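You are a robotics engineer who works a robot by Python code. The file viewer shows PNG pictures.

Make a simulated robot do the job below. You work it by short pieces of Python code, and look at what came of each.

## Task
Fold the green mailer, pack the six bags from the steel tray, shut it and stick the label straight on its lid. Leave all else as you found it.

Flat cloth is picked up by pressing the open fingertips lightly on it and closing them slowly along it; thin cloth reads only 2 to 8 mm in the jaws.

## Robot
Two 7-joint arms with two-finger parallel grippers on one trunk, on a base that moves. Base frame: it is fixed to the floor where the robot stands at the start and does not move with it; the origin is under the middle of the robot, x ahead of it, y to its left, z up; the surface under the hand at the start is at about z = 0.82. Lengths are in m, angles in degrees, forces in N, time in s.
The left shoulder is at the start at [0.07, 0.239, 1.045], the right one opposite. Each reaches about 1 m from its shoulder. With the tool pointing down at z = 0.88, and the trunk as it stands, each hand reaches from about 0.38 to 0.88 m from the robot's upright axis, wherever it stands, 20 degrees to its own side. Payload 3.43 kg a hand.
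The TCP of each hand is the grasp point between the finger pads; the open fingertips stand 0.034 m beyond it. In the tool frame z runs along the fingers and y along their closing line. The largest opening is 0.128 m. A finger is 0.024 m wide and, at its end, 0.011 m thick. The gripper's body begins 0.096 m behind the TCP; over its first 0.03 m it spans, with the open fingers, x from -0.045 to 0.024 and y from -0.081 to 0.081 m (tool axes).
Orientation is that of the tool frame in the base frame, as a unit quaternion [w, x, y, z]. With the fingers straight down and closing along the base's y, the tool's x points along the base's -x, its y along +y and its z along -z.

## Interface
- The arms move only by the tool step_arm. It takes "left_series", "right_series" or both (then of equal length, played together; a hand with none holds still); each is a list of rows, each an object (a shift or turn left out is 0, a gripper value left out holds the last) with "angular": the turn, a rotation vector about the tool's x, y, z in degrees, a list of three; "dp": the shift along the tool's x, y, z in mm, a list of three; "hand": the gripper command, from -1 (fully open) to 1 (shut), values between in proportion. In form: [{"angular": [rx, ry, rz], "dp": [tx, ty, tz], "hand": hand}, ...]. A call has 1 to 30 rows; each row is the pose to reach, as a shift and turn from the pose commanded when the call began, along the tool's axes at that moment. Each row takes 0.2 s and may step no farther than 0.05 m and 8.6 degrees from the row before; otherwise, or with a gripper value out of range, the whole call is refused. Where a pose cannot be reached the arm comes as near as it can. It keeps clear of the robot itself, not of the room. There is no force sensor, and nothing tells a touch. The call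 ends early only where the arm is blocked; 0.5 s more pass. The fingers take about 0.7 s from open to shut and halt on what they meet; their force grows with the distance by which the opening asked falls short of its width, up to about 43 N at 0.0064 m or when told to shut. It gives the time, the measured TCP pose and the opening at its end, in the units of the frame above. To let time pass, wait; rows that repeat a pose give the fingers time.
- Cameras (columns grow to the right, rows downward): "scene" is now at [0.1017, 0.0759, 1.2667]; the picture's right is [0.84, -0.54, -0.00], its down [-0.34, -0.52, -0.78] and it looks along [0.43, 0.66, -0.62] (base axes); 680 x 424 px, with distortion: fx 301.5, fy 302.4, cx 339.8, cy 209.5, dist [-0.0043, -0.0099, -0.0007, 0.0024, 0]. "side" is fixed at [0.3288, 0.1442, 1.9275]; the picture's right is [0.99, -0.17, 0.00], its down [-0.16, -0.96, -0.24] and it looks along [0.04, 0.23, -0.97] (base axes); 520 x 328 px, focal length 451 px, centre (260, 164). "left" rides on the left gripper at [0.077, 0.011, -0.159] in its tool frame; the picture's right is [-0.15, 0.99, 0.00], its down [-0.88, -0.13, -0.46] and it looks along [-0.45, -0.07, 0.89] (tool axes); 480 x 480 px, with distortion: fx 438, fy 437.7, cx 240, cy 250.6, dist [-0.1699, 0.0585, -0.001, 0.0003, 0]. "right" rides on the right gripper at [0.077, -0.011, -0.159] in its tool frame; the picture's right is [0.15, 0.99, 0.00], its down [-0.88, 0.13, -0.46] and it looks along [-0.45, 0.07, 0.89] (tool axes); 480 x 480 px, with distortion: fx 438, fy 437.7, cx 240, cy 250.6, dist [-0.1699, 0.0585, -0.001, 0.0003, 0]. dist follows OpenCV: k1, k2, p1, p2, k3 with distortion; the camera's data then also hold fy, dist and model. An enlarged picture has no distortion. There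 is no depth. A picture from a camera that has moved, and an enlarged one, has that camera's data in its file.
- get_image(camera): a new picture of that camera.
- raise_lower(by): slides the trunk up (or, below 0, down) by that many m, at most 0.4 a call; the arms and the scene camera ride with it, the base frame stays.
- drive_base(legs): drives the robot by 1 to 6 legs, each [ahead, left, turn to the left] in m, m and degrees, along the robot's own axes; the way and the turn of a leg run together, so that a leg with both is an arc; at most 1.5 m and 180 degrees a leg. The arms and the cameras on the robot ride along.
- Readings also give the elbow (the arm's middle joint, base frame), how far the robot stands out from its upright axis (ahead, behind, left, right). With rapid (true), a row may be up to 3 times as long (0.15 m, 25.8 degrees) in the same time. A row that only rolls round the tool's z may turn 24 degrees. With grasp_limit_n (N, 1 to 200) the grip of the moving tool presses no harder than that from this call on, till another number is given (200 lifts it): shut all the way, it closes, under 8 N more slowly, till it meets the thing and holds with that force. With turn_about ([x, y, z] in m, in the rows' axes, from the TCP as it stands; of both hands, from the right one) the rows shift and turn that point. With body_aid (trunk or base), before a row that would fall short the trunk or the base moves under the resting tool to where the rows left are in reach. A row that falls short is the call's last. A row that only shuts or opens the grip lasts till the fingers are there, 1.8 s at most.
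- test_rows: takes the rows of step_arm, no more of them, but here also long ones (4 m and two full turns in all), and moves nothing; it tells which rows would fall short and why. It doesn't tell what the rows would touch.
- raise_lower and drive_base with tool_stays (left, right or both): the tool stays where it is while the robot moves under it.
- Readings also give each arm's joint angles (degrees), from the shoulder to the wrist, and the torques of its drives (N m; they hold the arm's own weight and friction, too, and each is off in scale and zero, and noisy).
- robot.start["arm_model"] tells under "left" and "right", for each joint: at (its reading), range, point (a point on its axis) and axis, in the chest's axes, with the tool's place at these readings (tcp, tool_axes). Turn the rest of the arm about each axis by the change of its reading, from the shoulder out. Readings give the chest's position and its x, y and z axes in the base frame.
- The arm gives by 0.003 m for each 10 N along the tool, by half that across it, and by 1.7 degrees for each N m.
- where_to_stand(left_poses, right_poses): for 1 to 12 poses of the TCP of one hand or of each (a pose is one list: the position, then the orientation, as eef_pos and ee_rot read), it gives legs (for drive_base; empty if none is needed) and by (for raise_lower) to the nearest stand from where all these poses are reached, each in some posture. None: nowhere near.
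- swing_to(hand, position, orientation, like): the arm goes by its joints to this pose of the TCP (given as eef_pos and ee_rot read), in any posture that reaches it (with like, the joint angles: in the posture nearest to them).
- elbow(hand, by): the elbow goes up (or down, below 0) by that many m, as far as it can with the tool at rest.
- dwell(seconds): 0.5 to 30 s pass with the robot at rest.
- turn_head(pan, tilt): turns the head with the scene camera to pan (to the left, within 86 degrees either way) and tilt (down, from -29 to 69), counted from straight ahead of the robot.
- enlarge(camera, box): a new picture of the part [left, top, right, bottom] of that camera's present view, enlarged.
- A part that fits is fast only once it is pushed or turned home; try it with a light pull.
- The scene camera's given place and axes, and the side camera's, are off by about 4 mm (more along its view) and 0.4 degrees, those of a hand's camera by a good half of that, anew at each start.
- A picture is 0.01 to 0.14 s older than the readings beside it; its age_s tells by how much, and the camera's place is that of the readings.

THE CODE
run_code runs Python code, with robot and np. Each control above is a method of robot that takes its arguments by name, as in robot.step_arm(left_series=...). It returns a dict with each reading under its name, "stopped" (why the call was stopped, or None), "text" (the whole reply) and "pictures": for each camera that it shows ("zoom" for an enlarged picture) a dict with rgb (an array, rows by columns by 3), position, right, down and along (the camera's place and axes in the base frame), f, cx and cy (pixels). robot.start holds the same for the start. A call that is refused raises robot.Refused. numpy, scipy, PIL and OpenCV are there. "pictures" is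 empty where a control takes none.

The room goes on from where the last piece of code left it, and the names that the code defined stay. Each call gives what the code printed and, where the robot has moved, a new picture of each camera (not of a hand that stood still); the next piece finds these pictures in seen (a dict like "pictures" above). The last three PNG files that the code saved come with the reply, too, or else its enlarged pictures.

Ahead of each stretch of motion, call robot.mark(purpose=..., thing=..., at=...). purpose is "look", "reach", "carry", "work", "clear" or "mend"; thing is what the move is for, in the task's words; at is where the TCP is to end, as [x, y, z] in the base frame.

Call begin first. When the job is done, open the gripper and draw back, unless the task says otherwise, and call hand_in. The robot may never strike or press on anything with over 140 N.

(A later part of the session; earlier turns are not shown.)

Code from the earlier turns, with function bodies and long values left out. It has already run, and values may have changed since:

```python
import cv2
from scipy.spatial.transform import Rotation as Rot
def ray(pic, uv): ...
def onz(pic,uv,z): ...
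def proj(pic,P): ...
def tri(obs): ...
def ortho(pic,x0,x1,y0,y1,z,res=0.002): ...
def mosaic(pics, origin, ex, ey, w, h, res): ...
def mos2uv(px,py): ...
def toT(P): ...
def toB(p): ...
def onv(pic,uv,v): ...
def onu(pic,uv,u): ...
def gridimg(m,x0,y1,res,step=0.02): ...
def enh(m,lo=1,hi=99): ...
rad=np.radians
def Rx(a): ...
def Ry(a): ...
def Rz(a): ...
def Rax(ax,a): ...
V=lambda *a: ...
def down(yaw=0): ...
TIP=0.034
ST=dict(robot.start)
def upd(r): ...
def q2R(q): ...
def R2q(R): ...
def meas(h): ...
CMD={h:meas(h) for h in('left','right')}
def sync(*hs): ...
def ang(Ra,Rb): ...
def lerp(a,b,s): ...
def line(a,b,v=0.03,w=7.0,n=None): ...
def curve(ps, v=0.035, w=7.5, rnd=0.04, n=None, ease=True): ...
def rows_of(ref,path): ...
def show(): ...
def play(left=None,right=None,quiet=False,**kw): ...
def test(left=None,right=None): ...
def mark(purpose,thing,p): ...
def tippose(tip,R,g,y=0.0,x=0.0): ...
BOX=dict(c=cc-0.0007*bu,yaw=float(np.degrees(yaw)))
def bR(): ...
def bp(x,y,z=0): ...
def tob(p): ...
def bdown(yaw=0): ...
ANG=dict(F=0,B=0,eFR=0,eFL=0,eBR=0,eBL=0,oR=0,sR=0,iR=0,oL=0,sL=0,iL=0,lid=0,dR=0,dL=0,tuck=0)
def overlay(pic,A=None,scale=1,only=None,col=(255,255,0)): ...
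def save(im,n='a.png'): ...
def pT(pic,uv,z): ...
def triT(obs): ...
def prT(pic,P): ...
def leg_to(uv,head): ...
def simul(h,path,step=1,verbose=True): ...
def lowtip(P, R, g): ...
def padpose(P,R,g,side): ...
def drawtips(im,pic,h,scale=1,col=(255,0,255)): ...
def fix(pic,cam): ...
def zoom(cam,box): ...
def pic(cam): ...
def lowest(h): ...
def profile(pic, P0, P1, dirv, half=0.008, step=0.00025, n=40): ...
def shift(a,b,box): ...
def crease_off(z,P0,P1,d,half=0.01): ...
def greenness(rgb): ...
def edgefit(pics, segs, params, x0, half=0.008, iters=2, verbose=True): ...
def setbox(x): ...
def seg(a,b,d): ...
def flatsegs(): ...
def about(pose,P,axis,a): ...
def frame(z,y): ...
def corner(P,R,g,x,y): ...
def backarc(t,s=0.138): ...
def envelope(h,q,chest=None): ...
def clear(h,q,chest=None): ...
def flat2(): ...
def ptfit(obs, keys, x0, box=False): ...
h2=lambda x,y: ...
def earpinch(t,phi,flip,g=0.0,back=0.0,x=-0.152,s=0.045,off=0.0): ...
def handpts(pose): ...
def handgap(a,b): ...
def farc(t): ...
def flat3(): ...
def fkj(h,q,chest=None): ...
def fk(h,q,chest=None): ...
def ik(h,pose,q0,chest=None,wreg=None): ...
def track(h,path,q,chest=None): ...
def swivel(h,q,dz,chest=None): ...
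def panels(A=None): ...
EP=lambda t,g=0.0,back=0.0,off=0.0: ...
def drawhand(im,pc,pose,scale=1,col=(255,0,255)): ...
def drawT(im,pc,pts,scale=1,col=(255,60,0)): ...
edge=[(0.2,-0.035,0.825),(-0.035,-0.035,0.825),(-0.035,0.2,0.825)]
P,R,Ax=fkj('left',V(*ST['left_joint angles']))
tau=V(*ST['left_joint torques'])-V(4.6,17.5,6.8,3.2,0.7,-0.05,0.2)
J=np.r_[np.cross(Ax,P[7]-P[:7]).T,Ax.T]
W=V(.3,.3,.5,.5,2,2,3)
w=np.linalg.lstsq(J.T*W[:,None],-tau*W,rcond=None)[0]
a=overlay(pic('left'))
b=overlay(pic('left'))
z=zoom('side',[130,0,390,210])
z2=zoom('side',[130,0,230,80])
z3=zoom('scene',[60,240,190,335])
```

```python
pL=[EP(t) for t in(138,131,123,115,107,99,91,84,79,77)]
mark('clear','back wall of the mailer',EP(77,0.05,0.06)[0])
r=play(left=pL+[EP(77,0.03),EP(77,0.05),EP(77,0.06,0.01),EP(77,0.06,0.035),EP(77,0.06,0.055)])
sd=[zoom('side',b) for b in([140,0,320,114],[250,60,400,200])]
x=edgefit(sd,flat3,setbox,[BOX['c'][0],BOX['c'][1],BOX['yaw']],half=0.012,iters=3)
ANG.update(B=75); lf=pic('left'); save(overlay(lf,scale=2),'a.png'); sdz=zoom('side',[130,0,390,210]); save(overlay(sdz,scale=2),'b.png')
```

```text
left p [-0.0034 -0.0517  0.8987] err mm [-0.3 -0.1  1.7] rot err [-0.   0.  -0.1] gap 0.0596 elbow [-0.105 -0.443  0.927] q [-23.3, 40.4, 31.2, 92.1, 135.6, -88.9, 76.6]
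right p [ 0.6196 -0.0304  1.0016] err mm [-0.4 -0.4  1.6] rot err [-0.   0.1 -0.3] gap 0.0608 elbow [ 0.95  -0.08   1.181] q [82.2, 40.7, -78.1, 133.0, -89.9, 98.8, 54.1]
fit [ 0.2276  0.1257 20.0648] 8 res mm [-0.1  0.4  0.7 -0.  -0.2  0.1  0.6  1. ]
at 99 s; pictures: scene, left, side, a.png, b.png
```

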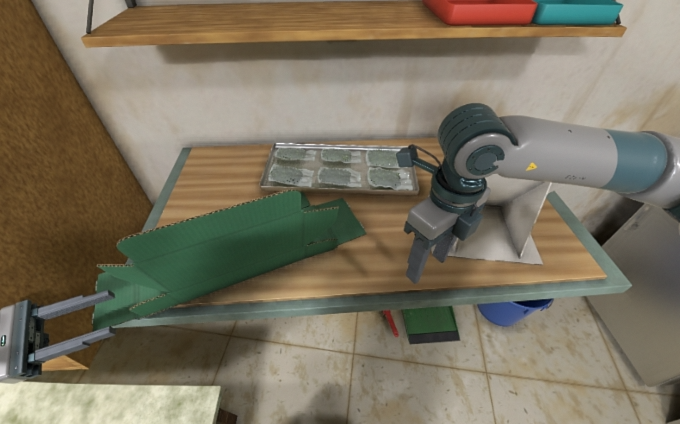

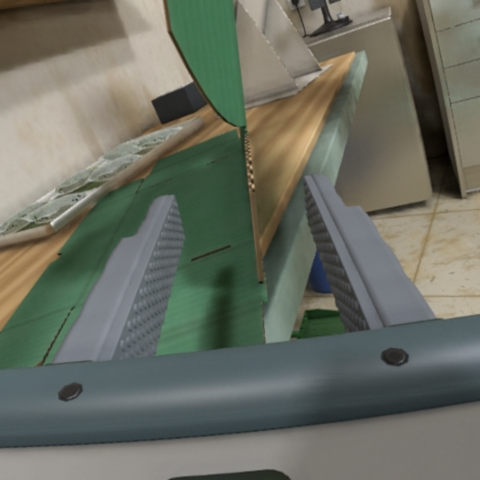

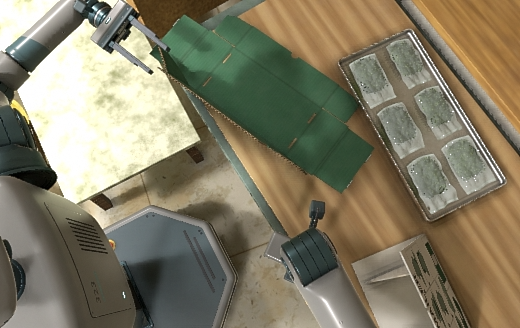

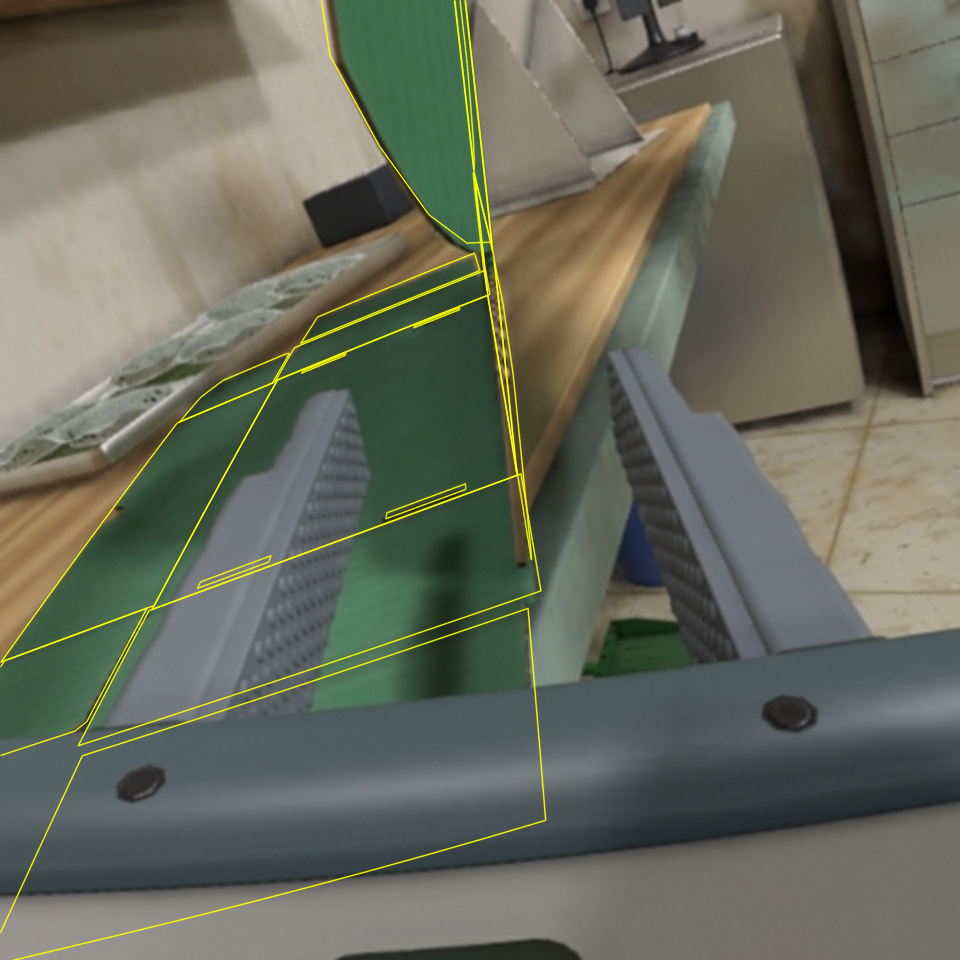

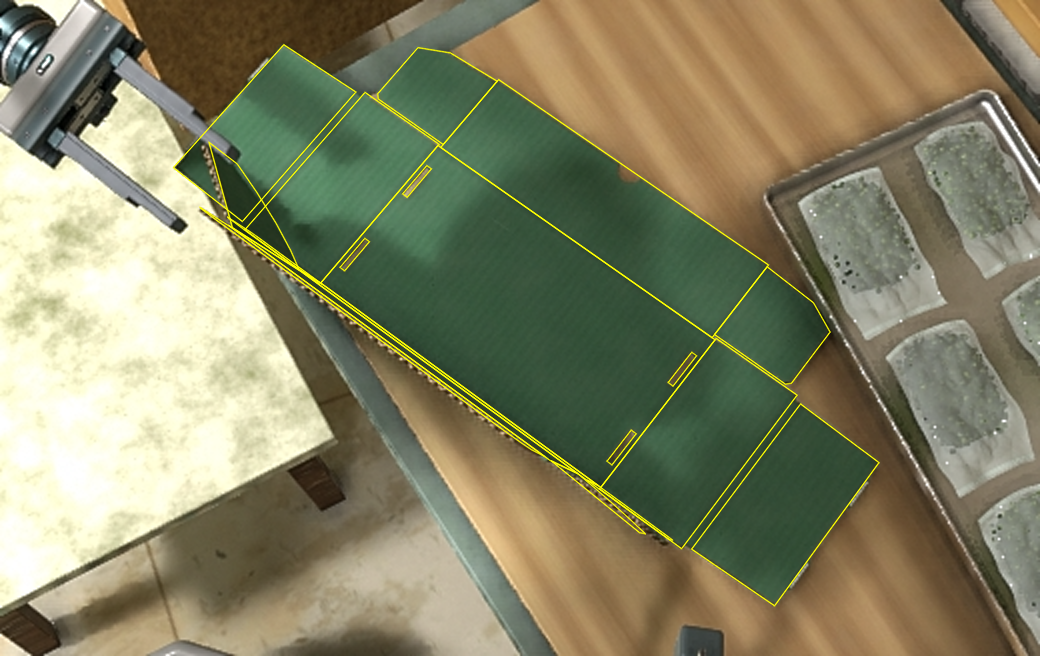

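```python
from matplotlib.path import Path as MPath
TRAY=np.array([[0.254,0.352],[0.722,0.296],[0.748,0.518],[0.279,0.572]])
def dist_poly(P,Q):
    d=9
    for A_,B_ in((P,Q),(Q,P)):
        for a,b in zip(B_,np.roll(B_,-1,0)):
            t=np.clip((A_-a)@(b-a)/((b-a)@(b-a)),0,1); d=min(d,np.linalg.norm(A_-a-t[:,None]*(b-a),axis=1).min())
    if MPath(Q).contains_points(P).any() or MPath(P).contains_points(Q).any(): return -d
    return d
def traygap(c,psi):
    keep=dict(BOX); setbox([c[0],c[1],psi]); P=panels(); BOX.update(keep)
    return min(dist_poly(P[n][:,:2],TRAY) for n in('F','eFR','eFL','oR','iR','oL','iL','eBR','eBL','base'))
def lidpinch(c,psi,th,x,side,g=0.0,s=0.289,dz=0.0):
    Rb=Rz(psi); d=V(0,-np.cos(rad(th)),np.sin(rad(th))); n=V(0,np.sin(rad(th)),np.cos(rad(th)))
    p=V(x,-0.079,dz)+d*s-n*0.0015; zt=-d; xt=V(side,0,0)
    return (V(c[0],c[1],0.835)+Rb@p,Rb@np.c_[xt,np.cross(zt,xt),zt],g)
from scipy.interpolate import PchipInterpolator as PC
c0=BOX['c'][:2].copy(); ps0=BOX['yaw']; CF=(0.25,0.045)
def turnpath(kind,x,side,step=7.5):
    if kind=='cw': K=[(ps0,c0),(-30,(0.20,0.085)),(-80,(0.125,0.07)),(-115,(0.105,0.045)),(-140,(0.13,0.035)),(-180,CF)]
    else: K=[(ps0,c0),(30,(0.185,0.07)),(48,(0.115,0.04)),(80,(0.11,0.045)),(115,(0.16,0.05)),(180,CF)]
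    a=np.array([abs(k[0]-ps0) for k in K]); f=PC(a,np.array([k[1] for k in K])); sg=-1 if kind=='cw' else 1
    out=[]
    for t in np.linspace(0,a[-1],int(a[-1]/step)+1):
        th=np.interp(t,[0,40],[75,86]); out.append((f(t),ps0+sg*t,th))
    return out,[lidpinch(c,p,th,x,side,dz=0.002) for c,p,th in out]
for kind in('cw','ccw'): print(kind,np.round([traygap(c,p) for c,p,th in turnpath(kind,0,1)[0]],3))
cp0=V(*ST['chest position']); cR0=np.array(ST['chest axes']).T
for up in(0.0,0.13):
  ch=(cp0+V(0,0,up),cR0)
  for kind,side in(('cw',1),('ccw',-1)):
    for x in(-0.1,0,0.1):
        _,path=turnpath(kind,x,side)
        q0=V(*ST['left_joint angles']); a=CMD['left']; a=(a[0]+V(0,0,up),a[1],0)
        hi=lidpinch(c0,ps0,75,x,side,s=0.36)
        ap=curve([a,(a[0]+V(0.02,0,0.30-up),lerp(a,hi,0.4)[1],0),hi,path[0]],v=0.05,w=12)
        Q,E,m,cl=track('left',ap+path,q0,ch); print(up,kind,x,'E',round(E,3),m.round(0),Q[len(ap)].round(0),Q[-1].round(0),cl['unit'],cl['shelf'])
```

```text
Traceback (most recent call last):
  File "code59", line 2, in <module>
    from matplotlib.path import Path as MPath
ModuleNotFoundError: No module named 'matplotlib'
at 99 s; pictures: none, as the robot has not moved
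```

```python
TRAY=np.array([[0.254,0.352],[0.722,0.296],[0.748,0.518],[0.279,0.572]])
def inside(P,Q): return any(cv2.pointPolygonTest(Q.astype(np.float32),(float(p[0]),float(p[1])),False)>0 for p in P)
def dist_poly(P,Q):
    d=9
    for A_,B_ in((P,Q),(Q,P)):
        for a,b in zip(B_,np.roll(B_,-1,0)):
            t=np.clip((A_-a)@(b-a)/((b-a)@(b-a)+1e-12),0,1); d=min(d,np.linalg.norm(A_-a-t[:,None]*(b-a),axis=1).min())
    return -d if inside(P,Q) or inside(Q,P) else d
def traygap(c,psi):
    keep=dict(BOX); setbox([c[0],c[1],psi]); P=panels(); BOX.update(keep)
    return min(dist_poly(P[n][:,:2],TRAY) for n in('F','eFR','eFL','oR','iR','oL','iL','eBR','eBL','base'))
def lidpinch(c,psi,th,x,side,g=0.0,s=0.289,dz=0.0):
    Rb=Rz(psi); d=V(0,-np.cos(rad(th)),np.sin(rad(th))); n=V(0,np.sin(rad(th)),np.cos(rad(th)))
    p=V(x,-0.079,dz)+d*s-n*0.0015; zt=-d; xt=V(side,0,0)
    return (V(c[0],c[1],0.835)+Rb@p,Rb@np.c_[xt,np.cross(zt,xt),zt],g)
from scipy.interpolate import PchipInterpolator as PC
c0=BOX['c'][:2].copy(); ps0=BOX['yaw']; CF=(0.25,0.045)
def turnpath(kind,x,side,step=7.5):
    if kind=='cw': K=[(ps0,c0),(-30,(0.20,0.085)),(-80,(0.125,0.07)),(-115,(0.105,0.045)),(-140,(0.13,0.035)),(-180,CF)]
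    else: K=[(ps0,c0),(30,(0.185,0.07)),(48,(0.115,0.04)),(80,(0.11,0.045)),(115,(0.16,0.05)),(180,CF)]
    a=np.array([abs(k[0]-ps0) for k in K]); f=PC(a,np.array([k[1] for k in K])); sg=-1 if kind=='cw' else 1
    out=[]
    for t in np.linspace(0,a[-1],int(a[-1]/step)+1):
        th=np.interp(t,[0,40],[75,86]); out.append((f(t),ps0+sg*t,th))
    return out,[lidpinch(c,p,th,x,side,dz=0.002) for c,p,th in out]
for kind in('cw','ccw'): print(kind,np.round([traygap(c,p) for c,p,th in turnpath(kind,0,1)[0]],3))
cp0=V(*ST['chest position']); cR0=np.array(ST['chest axes']).T
for up in(0.0,0.13):
  ch=(cp0+V(0,0,up),cR0)
  for kind,side in(('cw',1),('ccw',-1)):
    for x in(-0.1,0,0.1):
        _,path=turnpath(kind,x,side)
        q0=V(*ST['left_joint angles']); a=CMD['left']; a=(a[0]+V(0,0,up),a[1],0)
        hi=lidpinch(c0,ps0,75,x,side,s=0.36)
        ap=curve([a,(a[0]+V(0.02,0,0.30-up),lerp(a,hi,0.4)[1],0),hi,path[0]],v=0.05,w=12)
        Q,E,m,cl=track('left',ap+path,q0,ch); print(up,kind,x,'E',round(E,3),m.round(0),Q[len(ap)].round(0),Q[-1].round(0),cl['unit'],cl['shelf'])
```

```text
cw [0.003 0.027 0.054 0.082 0.098 0.102 0.1   0.095 0.088 0.081 0.074 0.063 0.057 0.052 0.064 0.039 0.013 0.026 0.031 0.026 0.037 0.056 0.079 0.105 0.134 0.164
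 0.185]
ccw [0.003 0.039 0.041 0.037 0.025 0.028 0.03  0.025 0.025 0.058 0.085 0.101 0.111 0.128 0.144 0.16  0.173 0.187 0.202 0.218 0.208 0.185]
0.0 cw -0.1 E 0.302 [ 0.  0. 62.  0. 29. 29.  0.] [-11. 147.  16. 144. 117. -42. 172.] [-66. 147.  76. 100. 113. -83. -21.] 0.078 0.062
0.0 cw 0 E 0.58 [13.  0. 65.  0. 29. 29.  0.] [-25. 147.  34. 135. 122. -48. 172.] [-53. 145.  54.  99. 122. -77. -35.] 0.078 0.099
0.0 cw 0.1 E 0.882 [13.  0. 68.  1. 29. 14.  0.] [-42. 147.  52. 124. 121. -55. 172.] [-53. 133.  56. 100. 116. -84. -42.] 0.078 0.099
0.0 ccw -0.1 E 3.776 [0. 0. 0. 0. 0. 0. 0.] [-66.  67.  31. 144. 164.  17. 172.] [140. -23. 147. 124.  91.  64. 172.] 0.082 0.152
0.0 ccw 0 E 4.42 [0. 0. 0. 0. 0. 0. 0.] [-66.  84.  32. 144. 164.  20. 172.] [143. -23. 147. 127.  90.  50. 172.] 0.082 0.087
0.0 ccw 0.1 E 6.317 [0. 0. 0. 0. 0. 0. 0.] [-66. 147.  38. 144. 164. 115. 172.] [-66. 147. 147.   2. 164. 115. 172.] -0.012 0.026
0.13 cw -0.1 E 0.715 [ 0.  0. 69.  0. 30. 31.  0.] [-28. 147.   4. 144. 101. -25. 172.] [-66. 147.  58. 107. 108. -60. -21.] 0.081 0.062
0.13 cw 0 E 1.095 [ 5.  0. 80.  0. 30. 31.  0.] [-31. 147.  15. 144. 105. -23. 172.] [-61. 147.  46. 103. 115. -62. -32.] 0.081 0.099
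0.13 cw 0.1 E 1.077 [ 3.  0. 77.  0. 30. 29.  0.] [-60. 147.  51. 121. 110. -50. 172.] [-59. 136.  43. 103. 111. -66. -41.] 0.081 0.099
0.13 ccw -0.1 E 2.623 [0. 0. 0. 0. 0. 0. 0.] [-66.  67.  17. 144. 164.  25. 172.] [125. -23. 147. 119.  98.  63. 172.] 0.082 0.135
0.13 ccw 0 E 2.823 [0. 0. 0. 0. 0. 0. 0.] [  7. -23. -18. 144. 126. 115.  90.] [127. -23. 147. 123.  98.  49. 172.] 0.082 0.095
0.13 ccw 0.1 E 4.992 [ 0.  0. 69.  0.  0.  0.  0.] [-66. 147.  23. 144. 164.  65. 172.] [ 80. -23.  76. 109.  98. 115. 172.] 0.082 0.007
at 99 s; pictures: none, as the robot has not moved
```

```python
def chest_at(uv,headT,z):
    h=rad(23+headT); R=Rz(np.degrees(h)); p=toB([uv[0],uv[1],0]); return (V(p[0],p[1],z)+R@V(0.003,0.002,0),R)
def turnpath(psf,x,side,CF,step=7.5):
    K=[(ps0,c0),(28,(0.19,0.07)),(46,(0.11,0.035)),(78,(0.11,0.045)),(115,(0.17,0.055)),(psf,CF)]
    a=np.array([k[0]-ps0 for k in K]); f=PC(a,np.array([k[1] for k in K])); out=[]
    for t in np.linspace(0,a[-1],int(a[-1]/step)+2):
        out.append((f(t),ps0+t,np.interp(t,[0,40],[75,84])))
    return out,[lidpinch(c,p,th,x,side,dz=0.002) for c,p,th in out]
print(np.round([traygap(c,p) for c,p,th in turnpath(180,0,-1,(0.27,0.045))[0]],3))
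for uv,hd in(((0.47,-0.47),15),((0.47,-0.47),22),((0.50,-0.50),20)):
  for z in(1.23,1.33):
    ch=chest_at(uv,hd,z)
    for x in(0,0.06):
        _,path=turnpath(180,x,-1,(0.27,0.045))
        q0,e=ik('right',(CMD['right'][0]+V(0,0,z-1.23),CMD['right'][1],0),V(*ST['right_joint angles']),ch)
        a=(CMD['right'][0]+V(0,0,z-1.23),CMD['right'][1],0); hi=lidpinch(c0,ps0,75,x,-1,s=0.36)
        ap=curve([a,(V(0.55,-0.02,1.2),lerp(a,hi,0.5)[1],0),hi,path[0]],v=0.05,w=12)
        Q,E,m,cl=track('right',ap+path,q0,ch); print(uv,hd,z,x,'E',round(E,3),m.round(0),Q[len(ap)].round(0),Q[-1].round(0),cl['stand'],cl['shelf'])
```

```text
[0.003 0.046 0.05  0.047 0.033 0.031 0.033 0.029 0.019 0.042 0.069 0.09  0.095 0.107 0.122 0.137 0.151 0.164 0.177 0.191 0.207 0.203 0.182]
(0.47, -0.47) 15 1.23 0 E 1.108 [68. 21. 70.  1. 69.  5.  0.] [ 95.   7. -77. 114. -95. 104.  10.] [  91.   16.  -76.   74.  -81.  104. -172.] 0.08 0.046
(0.47, -0.47) 15 1.23 0.06 E 1.057 [68. 22. 72.  1. 70.  5.  0.] [ 93.  15. -74. 120. -94. 105.   8.] [  89.    6.  -70.   66.  -92.  107. -172.] 0.08 0.043
(0.47, -0.47) 15 1.33 0 E 0.808 [76. 22. 54.  1. 59.  9.  0.] [  87.    8.  -85.  117. -105.   99.   12.] [  94.   15.  -93.   80.  -83.   88. -172.] 0.109 0.06
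(0.47, -0.47) 15 1.33 0.06 E 1.401 [78. 24. 64.  1. 59. 10.  0.] [  85.   16.  -83.  123. -105.  100.    9.] [  85.   11.  -77.   69.  -95.   99. -172.] 0.109 0.031
(0.47, -0.47) 22 1.23 0 E 0.562 [53. 30. 56.  0. 73.  2.  0.] [106.  16. -88. 119. -88.  92.  15.] [  86.   19.  -64.   81.  -91.  113. -172.] 0.082 0.067
(0.47, -0.47) 22 1.23 0.06 E 0.854 [52. 32. 56.  0. 70.  5.  0.] [105.  24. -87. 125. -88.  93.  13.] [  87.   14.  -66.   71.  -92.  110. -172.] 0.082 0.045
(0.47, -0.47) 22 1.33 0 E 0.861 [57. 29. 46.  0. 66. 23.  0.] [ 102.   15. -101.  122.  -98.   82.   20.] [  92.   25.  -91.   85.  -83.   90. -172.] 0.103 0.056
(0.47, -0.47) 22 1.33 0.06 E 1.029 [56. 34. 46.  0. 64. 16.  0.] [ 102.   23. -101.  128. -100.   83.   17.] [  85.   18.  -77.   75.  -93.   99. -172.] 0.103 0.042
(0.5, -0.5) 20 1.23 0 E 1.337 [69. 24. 70.  4. 65.  1.  0.] [ 94.  11. -77. 110. -96. 104.   7.] [  83.   17.  -59.   69.  -95.  114. -172.] 0.07 0.039
(0.5, -0.5) 20 1.23 0.06 E 1.46 [69. 24. 67.  4. 68.  4.  0.] [ 93.  18. -74. 116. -96. 106.   5.] [  93.   13.  -80.   60.  -83.  100. -172.] 0.079 0.032
(0.5, -0.5) 20 1.33 0 E 1.034 [78. 25. 63.  4. 58.  9.  0.] [  87.   11.  -84.  112. -106.   99.    9.] [  89.   19.  -84.   76.  -91.   94. -172.] 0.109 0.061
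(0.5, -0.5) 20 1.33 0.06 E 1.508 [76. 25. 53.  4. 58.  9.  0.] [  85.   20.  -83.  119. -106.   99.    6.] [  94.   15.  -94.   65.  -82.   87. -172.] 0.109 0.033
at 99 s; pictures: none, as the robot has not moved
```

```python
hi=lidpinch(c0,ps0,75,0.0,-1,g=0.06,s=0.365)
mark('reach','lid of the mailer',hi[0])
r=upd(robot.raise_lower(by=0.10)); print(r['stopped'])
for h in('left','right'): CMD[h]=(CMD[h][0]+V(0,0,0.10),CMD[h][1],CMD[h][2])
a=CMD['right']
pR=curve([a,(V(0.57,-0.02,1.2),lerp(a,hi,0.5)[1],0.06),(hi[0]+V(0.1,0.03,0.03),lerp(a,hi,0.85)[1],0.06),hi],v=0.04,w=8,rnd=0.06)
r=play(right=pR)
leg=leg_to((0.47,-0.47),23+18); print(leg)
r=upd(robot.drive_base(legs=[leg],tool_stays='right')); print(r['stopped'],r['text'][:300]); print(ST['robot x, y, heading'],toT(V(*ST['robot x, y, heading'][:2],0)))
sync('left'); show()
```

```text
None
left p [-0.0027 -0.0524  0.9987] err mm [ 0.4 -0.8  1.7] rot err [ 0.   0.  -0.2] gap 0.0596 elbow [-0.102 -0.442  1.02 ] q [-23.3, 40.1, 31.5, 92.6, 135.3, -89.0, 77.0]
right p [ 0.288  -0.0417  1.1882] err mm [ 0.4 -3.1  1. ] rot err [-0.1  0.   0.1] gap 0.0608 elbow [0.627 0.017 1.399] q [99.8, -5.7, -82.5, 113.8, -93.5, 93.3, 5.0]
[-0.022213347902958307, -0.039566485735668795, 22.6]
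None time: 108.6
left_eef_pos: [-0.0838, 0.7174, 0.9992]
left_ee_rot: [0.082, 0.665, -0.24, 0.702]
left_finger_gap: 0.0596
left_joint angles: [-23.1, 40.0, 31.3, 92.1, 135.1, -89.2, 76.6]
left_joint torques: [2.51, 16.17, 6.16, 3.65, 0.84, -0.02, 0.21]
left_elbow: [-0.4307, 0.509, 1.0239]
right_eef_pos: 
[-0.0615, 0.1306, 40.9] [ 0.4641 -0.4713  0.    ]
left p [-0.0847 -0.2626  0.9992] err mm [0. 0. 0.] rot err [0. 0. 0.] gap 0.0596 elbow [-0.028 -0.663  1.024] q [-23.1, 40.0, 31.3, 92.1, 135.1, -89.2, 76.6]
right p [ 0.2897 -0.0398  1.1886] err mm [ 2.  -1.3  1.4] rot err [-0.2  0.1 -0.2] gap 0.0608 elbow [0.595 0.081 1.402] q [99.5, 11.6, -84.1, 121.6, -92.5, 96.3, 17.6]
at 109 s; pictures: scene, right, left, side
```

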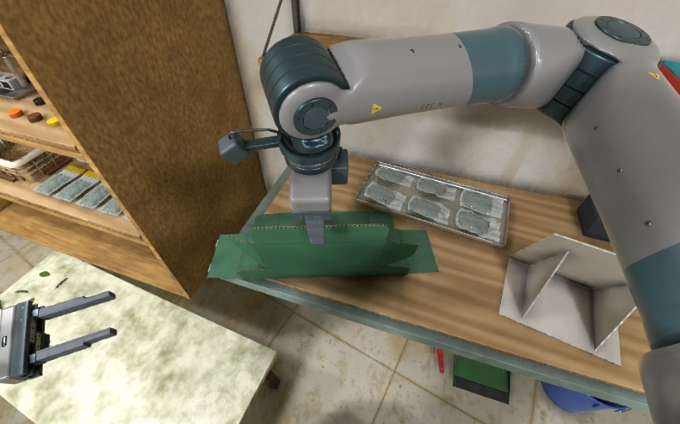

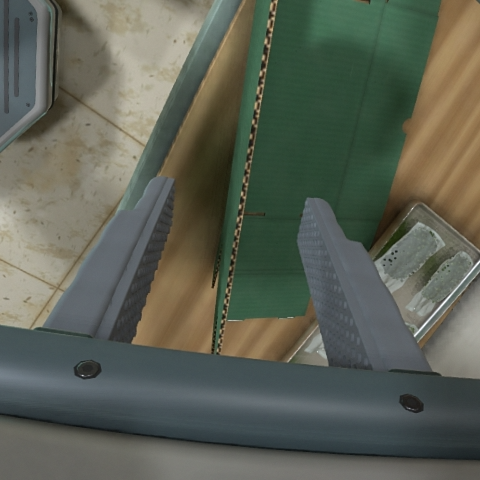

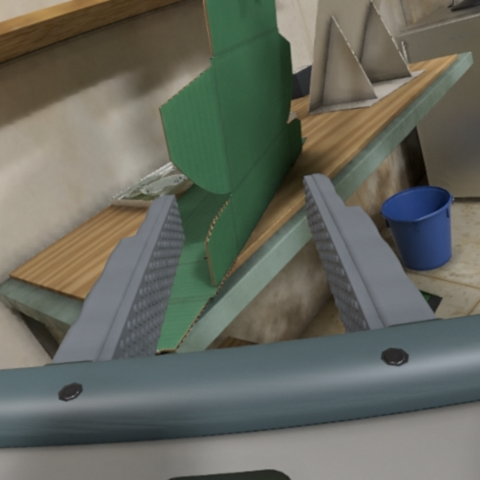

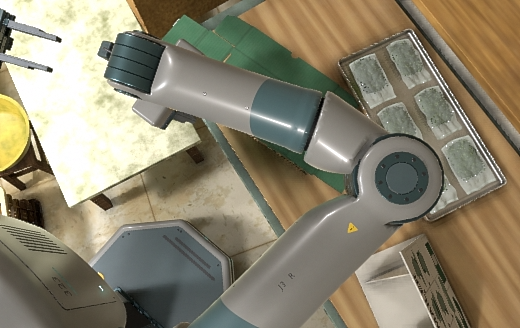

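```python
rt=pic('right'); lf=pic('left')
A=ptfit([(rt,(252,135),'tuck',(4,5)),(rt,(268,35),'tuck',(4,5)),(rt,(232,265),'tuck',(4,5))],['B'],[75])
save(np.hstack([overlay(rt,A),overlay(lf,A)]),'a.png')
def turnpath(psf,x,side,CF,step=7.0):
    K=[(ps0,c0),(28,(0.19,0.07)),(46,(0.108,0.033)),(78,(0.108,0.045)),(115,(0.165,0.065)),(psf,CF)]
    a=np.array([k[0]-ps0 for k in K]); f=PC(a,np.array([k[1] for k in K])); out=[]
    for t in np.linspace(0,a[-1],120):
        out.append((f(t),ps0+t,np.interp(t,[0,40],[75,84])))
    return out,[lidpinch(c,p,th,x,side,dz=0.002) for c,p,th in out]
def resample(dense,v,w,ease=True):
    c=np.r_[0,np.cumsum([max(np.linalg.norm(b[0]-a[0])/v,ang(a[1],b[1])/w,1e-9) for a,b in zip(dense,dense[1:])])]
    n=int(np.ceil(c[-1]+1)); wts=np.ones(n)
    if ease and n>2: wts[0]=wts[-1]=0.5
    out=[]
    for t in np.cumsum(wts)/wts.sum()*c[-1]:
        i=min(len(c)-2,max(0,np.searchsorted(c,t)-1)); out.append(lerp(dense[i],dense[i+1],min(1,(t-c[i])/(c[i+1]-c[i]))))
    out[-1]=dense[-1]; return out
st_,dn=turnpath(162,0,-1,(0.25,0.075)); pT_=resample(dn,0.02,6.5); print(len(pT_),min(traygap(c,p) for c,p,th in st_[3:]))
g0=lidpinch(c0,ps0,75,0,-1,g=0.04)
pD=line(CMD['right'],g0,v=0.02)
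Q,E,m,cl=track('right',pD+pT_,V(*ST['right_joint angles'])); print(E,m.round(0),Q[-1].round(0),cl)
test(right=pD+pT_)
```

```text
{'B': np.float64(74.4)} [] res [-0.1  0.1 -0. ]
25 0.020520613564701345
0.22681031208364794 [72. 25. 56. 23. 62. 11.  0.] [  82.   14.  -70.   74.  -97.  104. -172.] {'unit': 0.381, 'shelf': 0.043, 'wall': 0.318, 'bench': 0.597, 'stand': 0.152}
test: every row is in reach
at 109 s; pictures: scene, side, a.png
```

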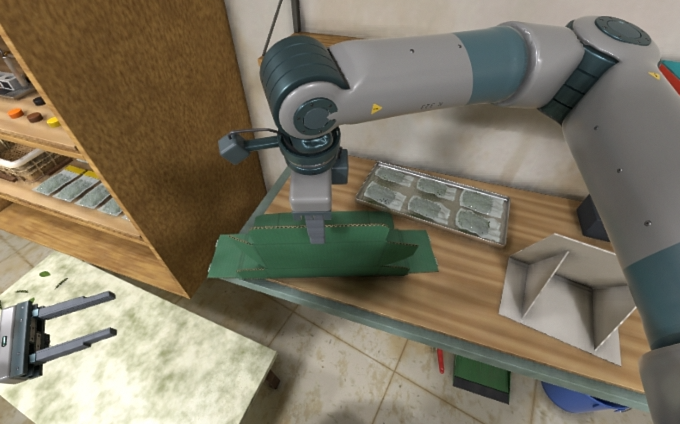

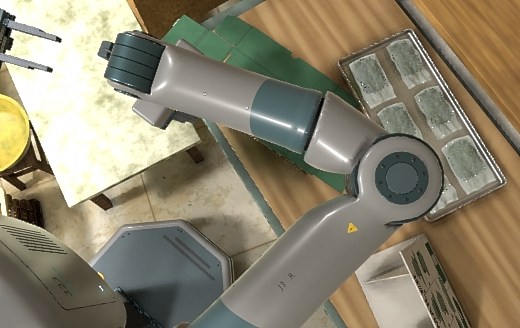

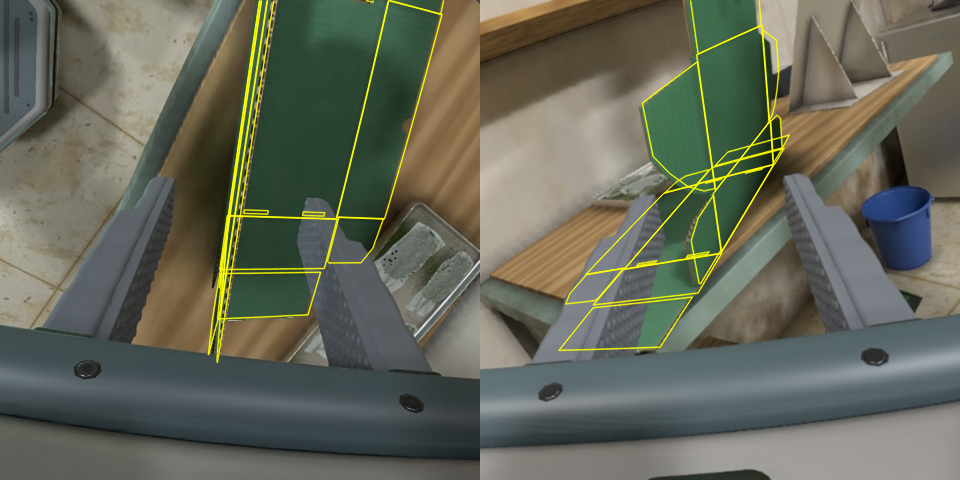

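```python
mark('reach','lid of the mailer',g0[0])
r=play(right=pD+[(g0[0],g0[1],0.0)]*2,quiet=True); print(ST['right_finger_gap'])
k=int(np.argmax([p>=44 for c,p,th in st_]))
mark('carry','green mailer',dn[-1][0])
r=play(right=resample(dn[:k+1],0.02,6.5))
c,p,th=st_[k]; setbox([c[0],c[1],p]); ANG.update(B=th); print(c,p,th)
save(overlay(zoom('side',[110,0,390,230]),scale=2),'a.png'); save(overlay(pic('scene'),scale=2),'b.png')
```

```text
0.002
left p [-0.0848 -0.2623  0.9991] err mm [-0.1  0.3 -0.1] rot err [-0.2 -0.1  0. ] gap 0.0596 elbow [-0.028 -0.662  1.023] q [-23.2, 40.0, 31.3, 92.2, 135.1, -89.2, 76.6]
right p [ 0.2007 -0.0569  1.123 ] err mm [ 2.  -0.1  1.1] rot err [ 0.  -0.  -0.1] gap 0.002 elbow [0.532 0.071 1.349] q [92.5, 2.7, -87.7, 108.5, -96.2, 89.5, -11.3]
[0.1084 0.0331] 45.11220180397455 80.63566169873694
at 112 s; pictures: scene, right, side, a.png, b.png
```

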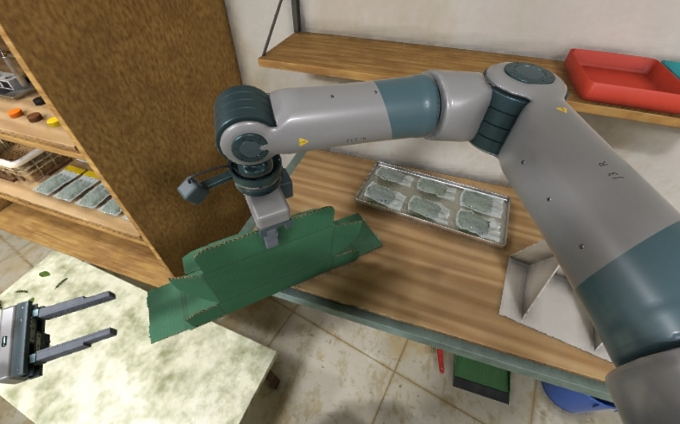

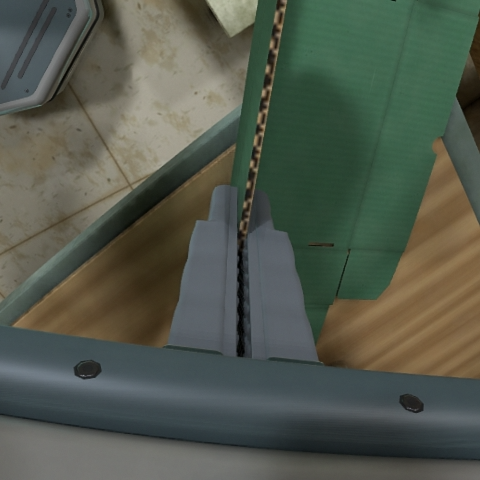

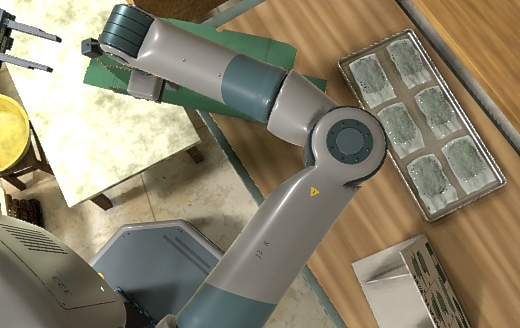

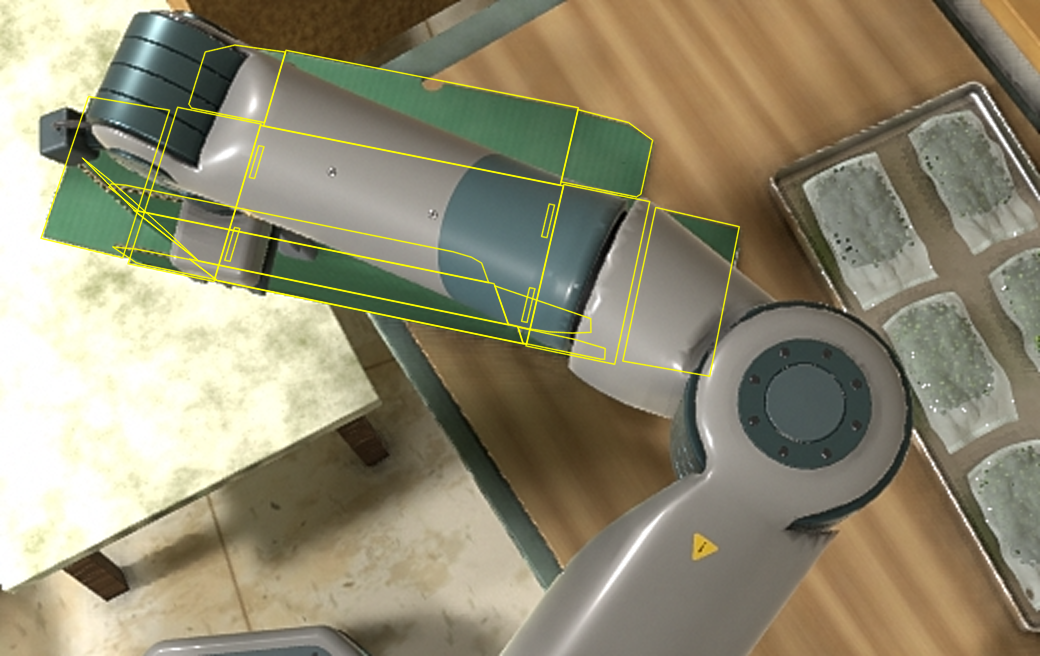

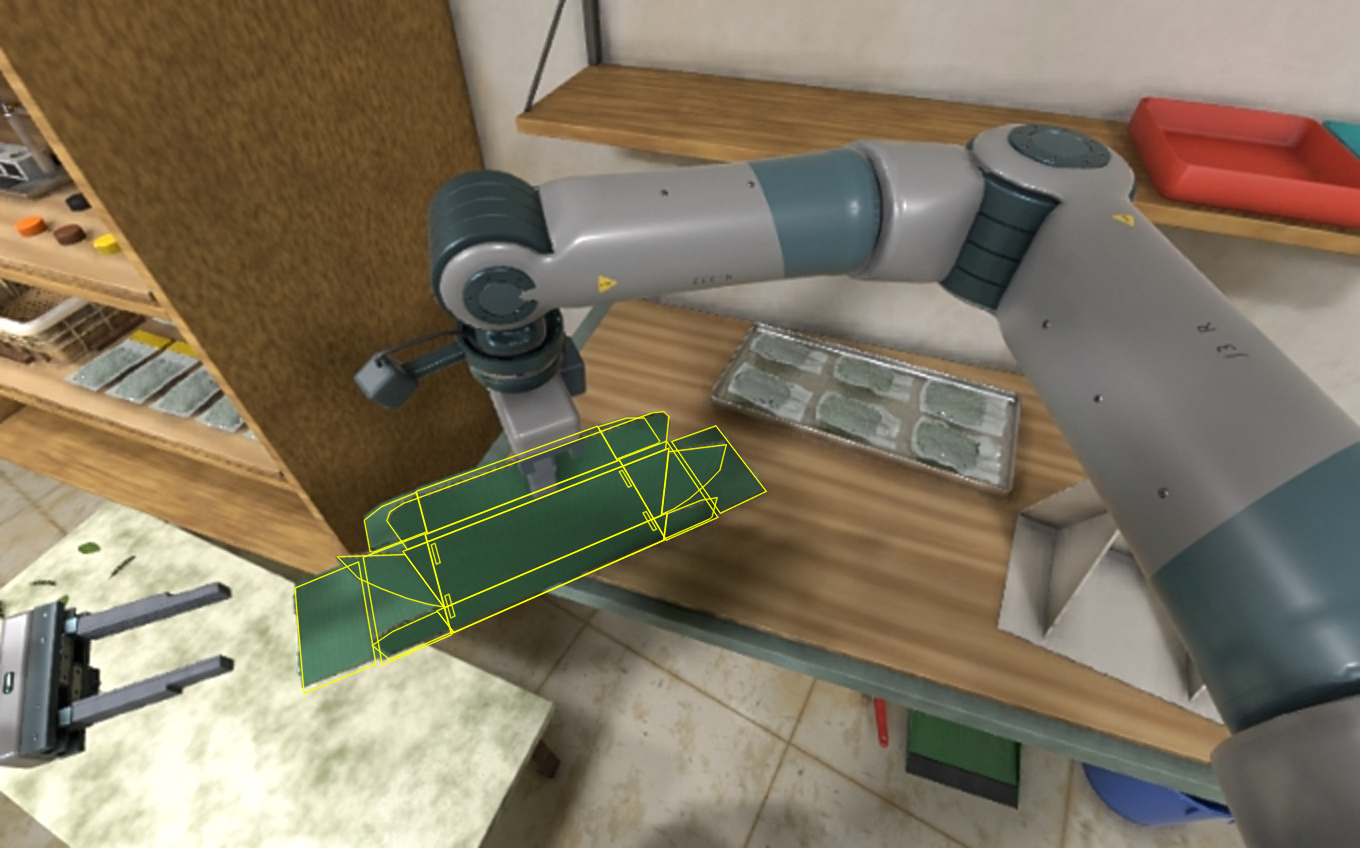

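```python
rest=[lidpinch(c,p,min(th,82),0,-1,dz=0.002*min(1,(162-p)/15)) for c,p,th in st_[k:]]
r=play(right=resample(rest,0.02,6.5))
c,p,th=st_[-1]; setbox([c[0],c[1],p]); ANG.update(B=82)
save(overlay(zoom('side',[140,0,400,230]),scale=2),'a.png'); save(overlay(pic('scene'),scale=2),'b.png')
```

```text
left p [-0.0851 -0.2623  0.9988] err mm [-0.4  0.3 -0.4] rot err [-0.2 -0.1  0.2] gap 0.0596 elbow [-0.027 -0.661  1.025] q [-23.2, 40.0, 31.4, 92.1, 135.2, -89.3, 76.6]
right p [0.2894 0.1858 1.1232] err mm [ 2.1 -4.   2.2] rot err [ 0.1 -0.1 -4.3] gap 0.002 elbow [0.618 0.095 1.301] q [85.8, 14.5, -76.7, 72.3, -89.8, 99.1, -172.0]
at 117 s; pictures: scene, right, side, a.png, b.png
```

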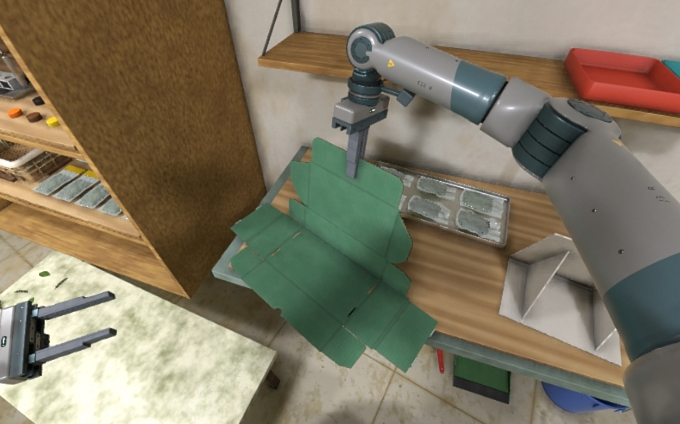

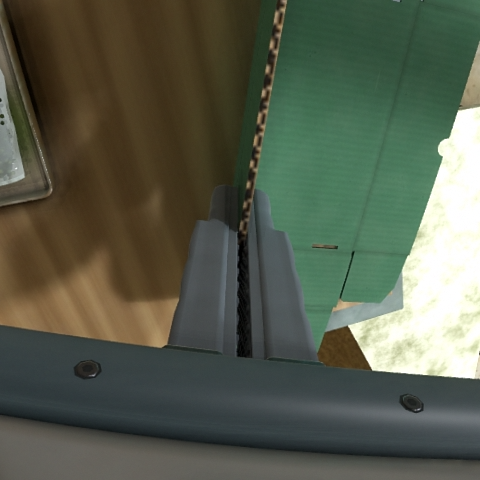

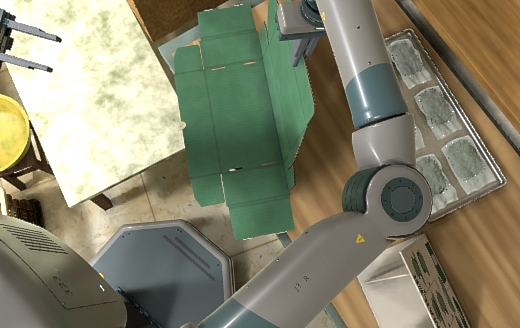

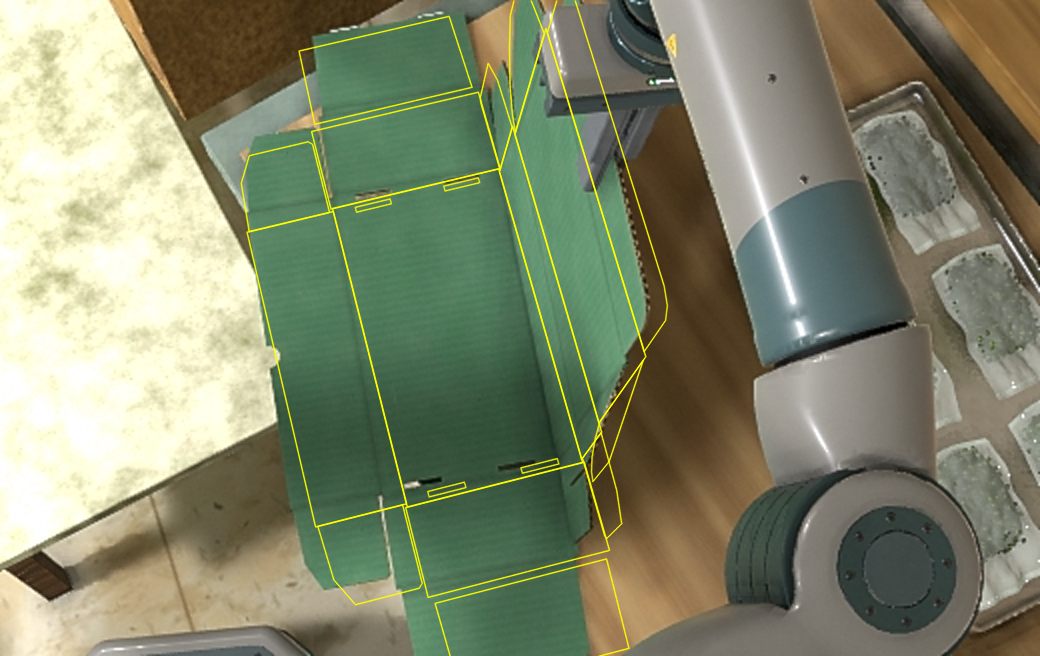

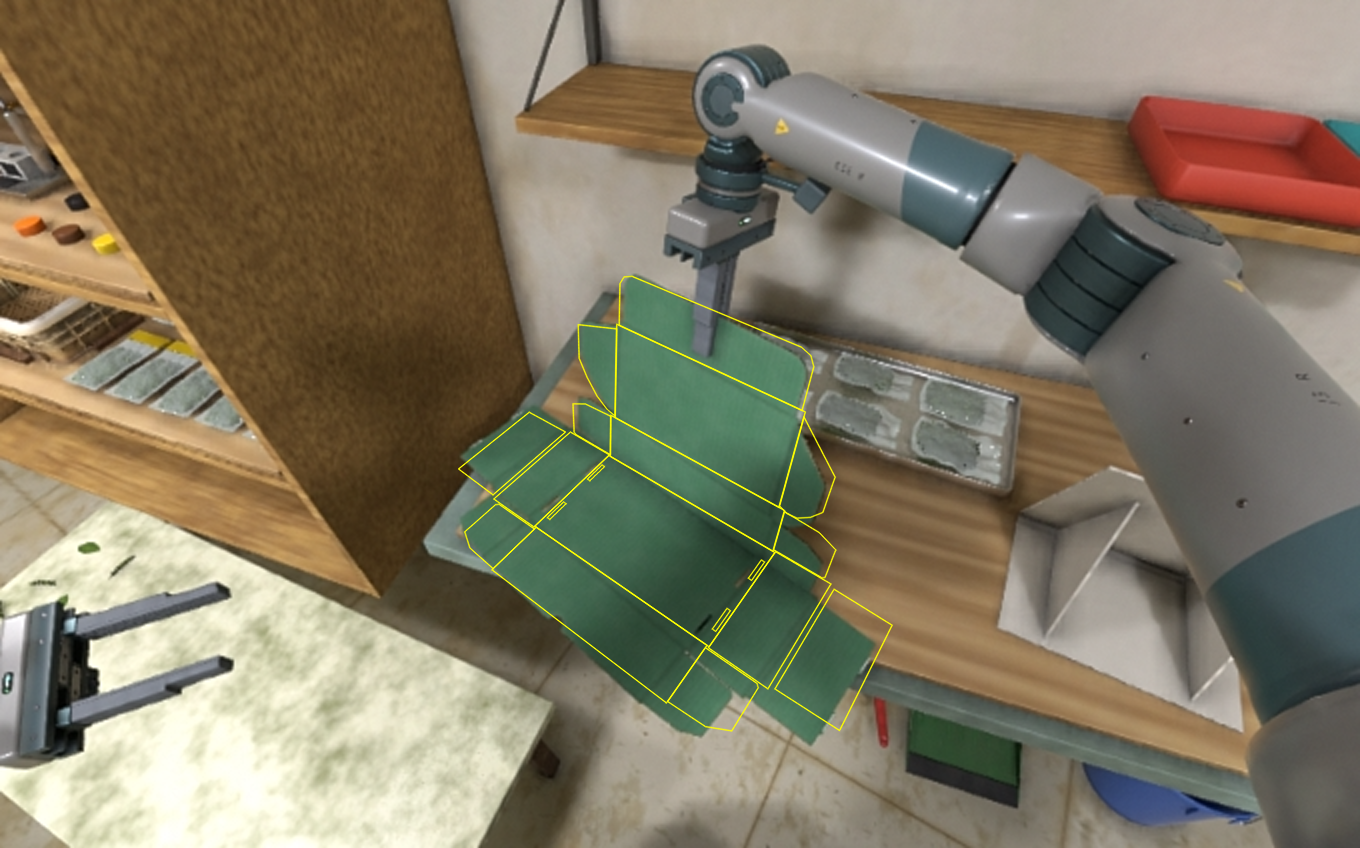

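```python
a=CMD['right']; m=meas('right'); print(np.degrees(Rot.from_matrix(m[1]@a[1].T).as_rotvec()))
R_=Rz(-4.5)@a[1]; up=-a[1][:,2]
sh=V(0.002,-0.004,0)
pR=[(a[0]+sh*0.5,Rz(-2)@a[1],0.04),(a[0]+sh,R_,0.075),(a[0]+sh+up*0.02,R_,0.085),(a[0]+sh+up*0.05,R_,0.085),(a[0]+sh+up*0.072+V(-0.003,-0.01,0),Rz(-6)@R_,0.085)]
mark('clear','lid of the mailer',pR[-1][0])
r=play(right=pR)
sd=[zoom('side',b) for b in([150,0,330,114],[150,130,330,250])]
x=edgefit(sd,flat3,setbox,[0.244,0.072,157.5],half=0.012,iters=3); ANG.update(B=75)
save(overlay(zoom('side',[140,0,400,250]),scale=2),'a.png'); save(overlay(pic('scene'),scale=2),'b.png')
```

```text
[ 0.1157 -0.0753 -4.2669]
left p [-0.085  -0.2626  0.999 ] err mm [-0.2 -0.  -0.2] rot err [-0.2 -0.1  0. ] gap 0.0596 elbow [-0.027 -0.661  1.025] q [-23.2, 40.0, 31.4, 92.1, 135.2, -89.3, 76.6]
right p [0.2931 0.1816 1.1933] err mm [ 3.7 -3.7  1. ] rot err [ 0.1 -0.1 -4.1] gap 0.0845 elbow [0.624 0.096 1.339] q [90.8, 15.1, -74.2, 73.5, -86.4, 102.7, -159.7]
fit [  0.2408   0.0695 157.709 ] 8 res mm [0.8 0.1 0.5 0.2 0.2 0.6 0.5 1. ]
at 119 s; pictures: scene, right, side, a.png, b.png
```

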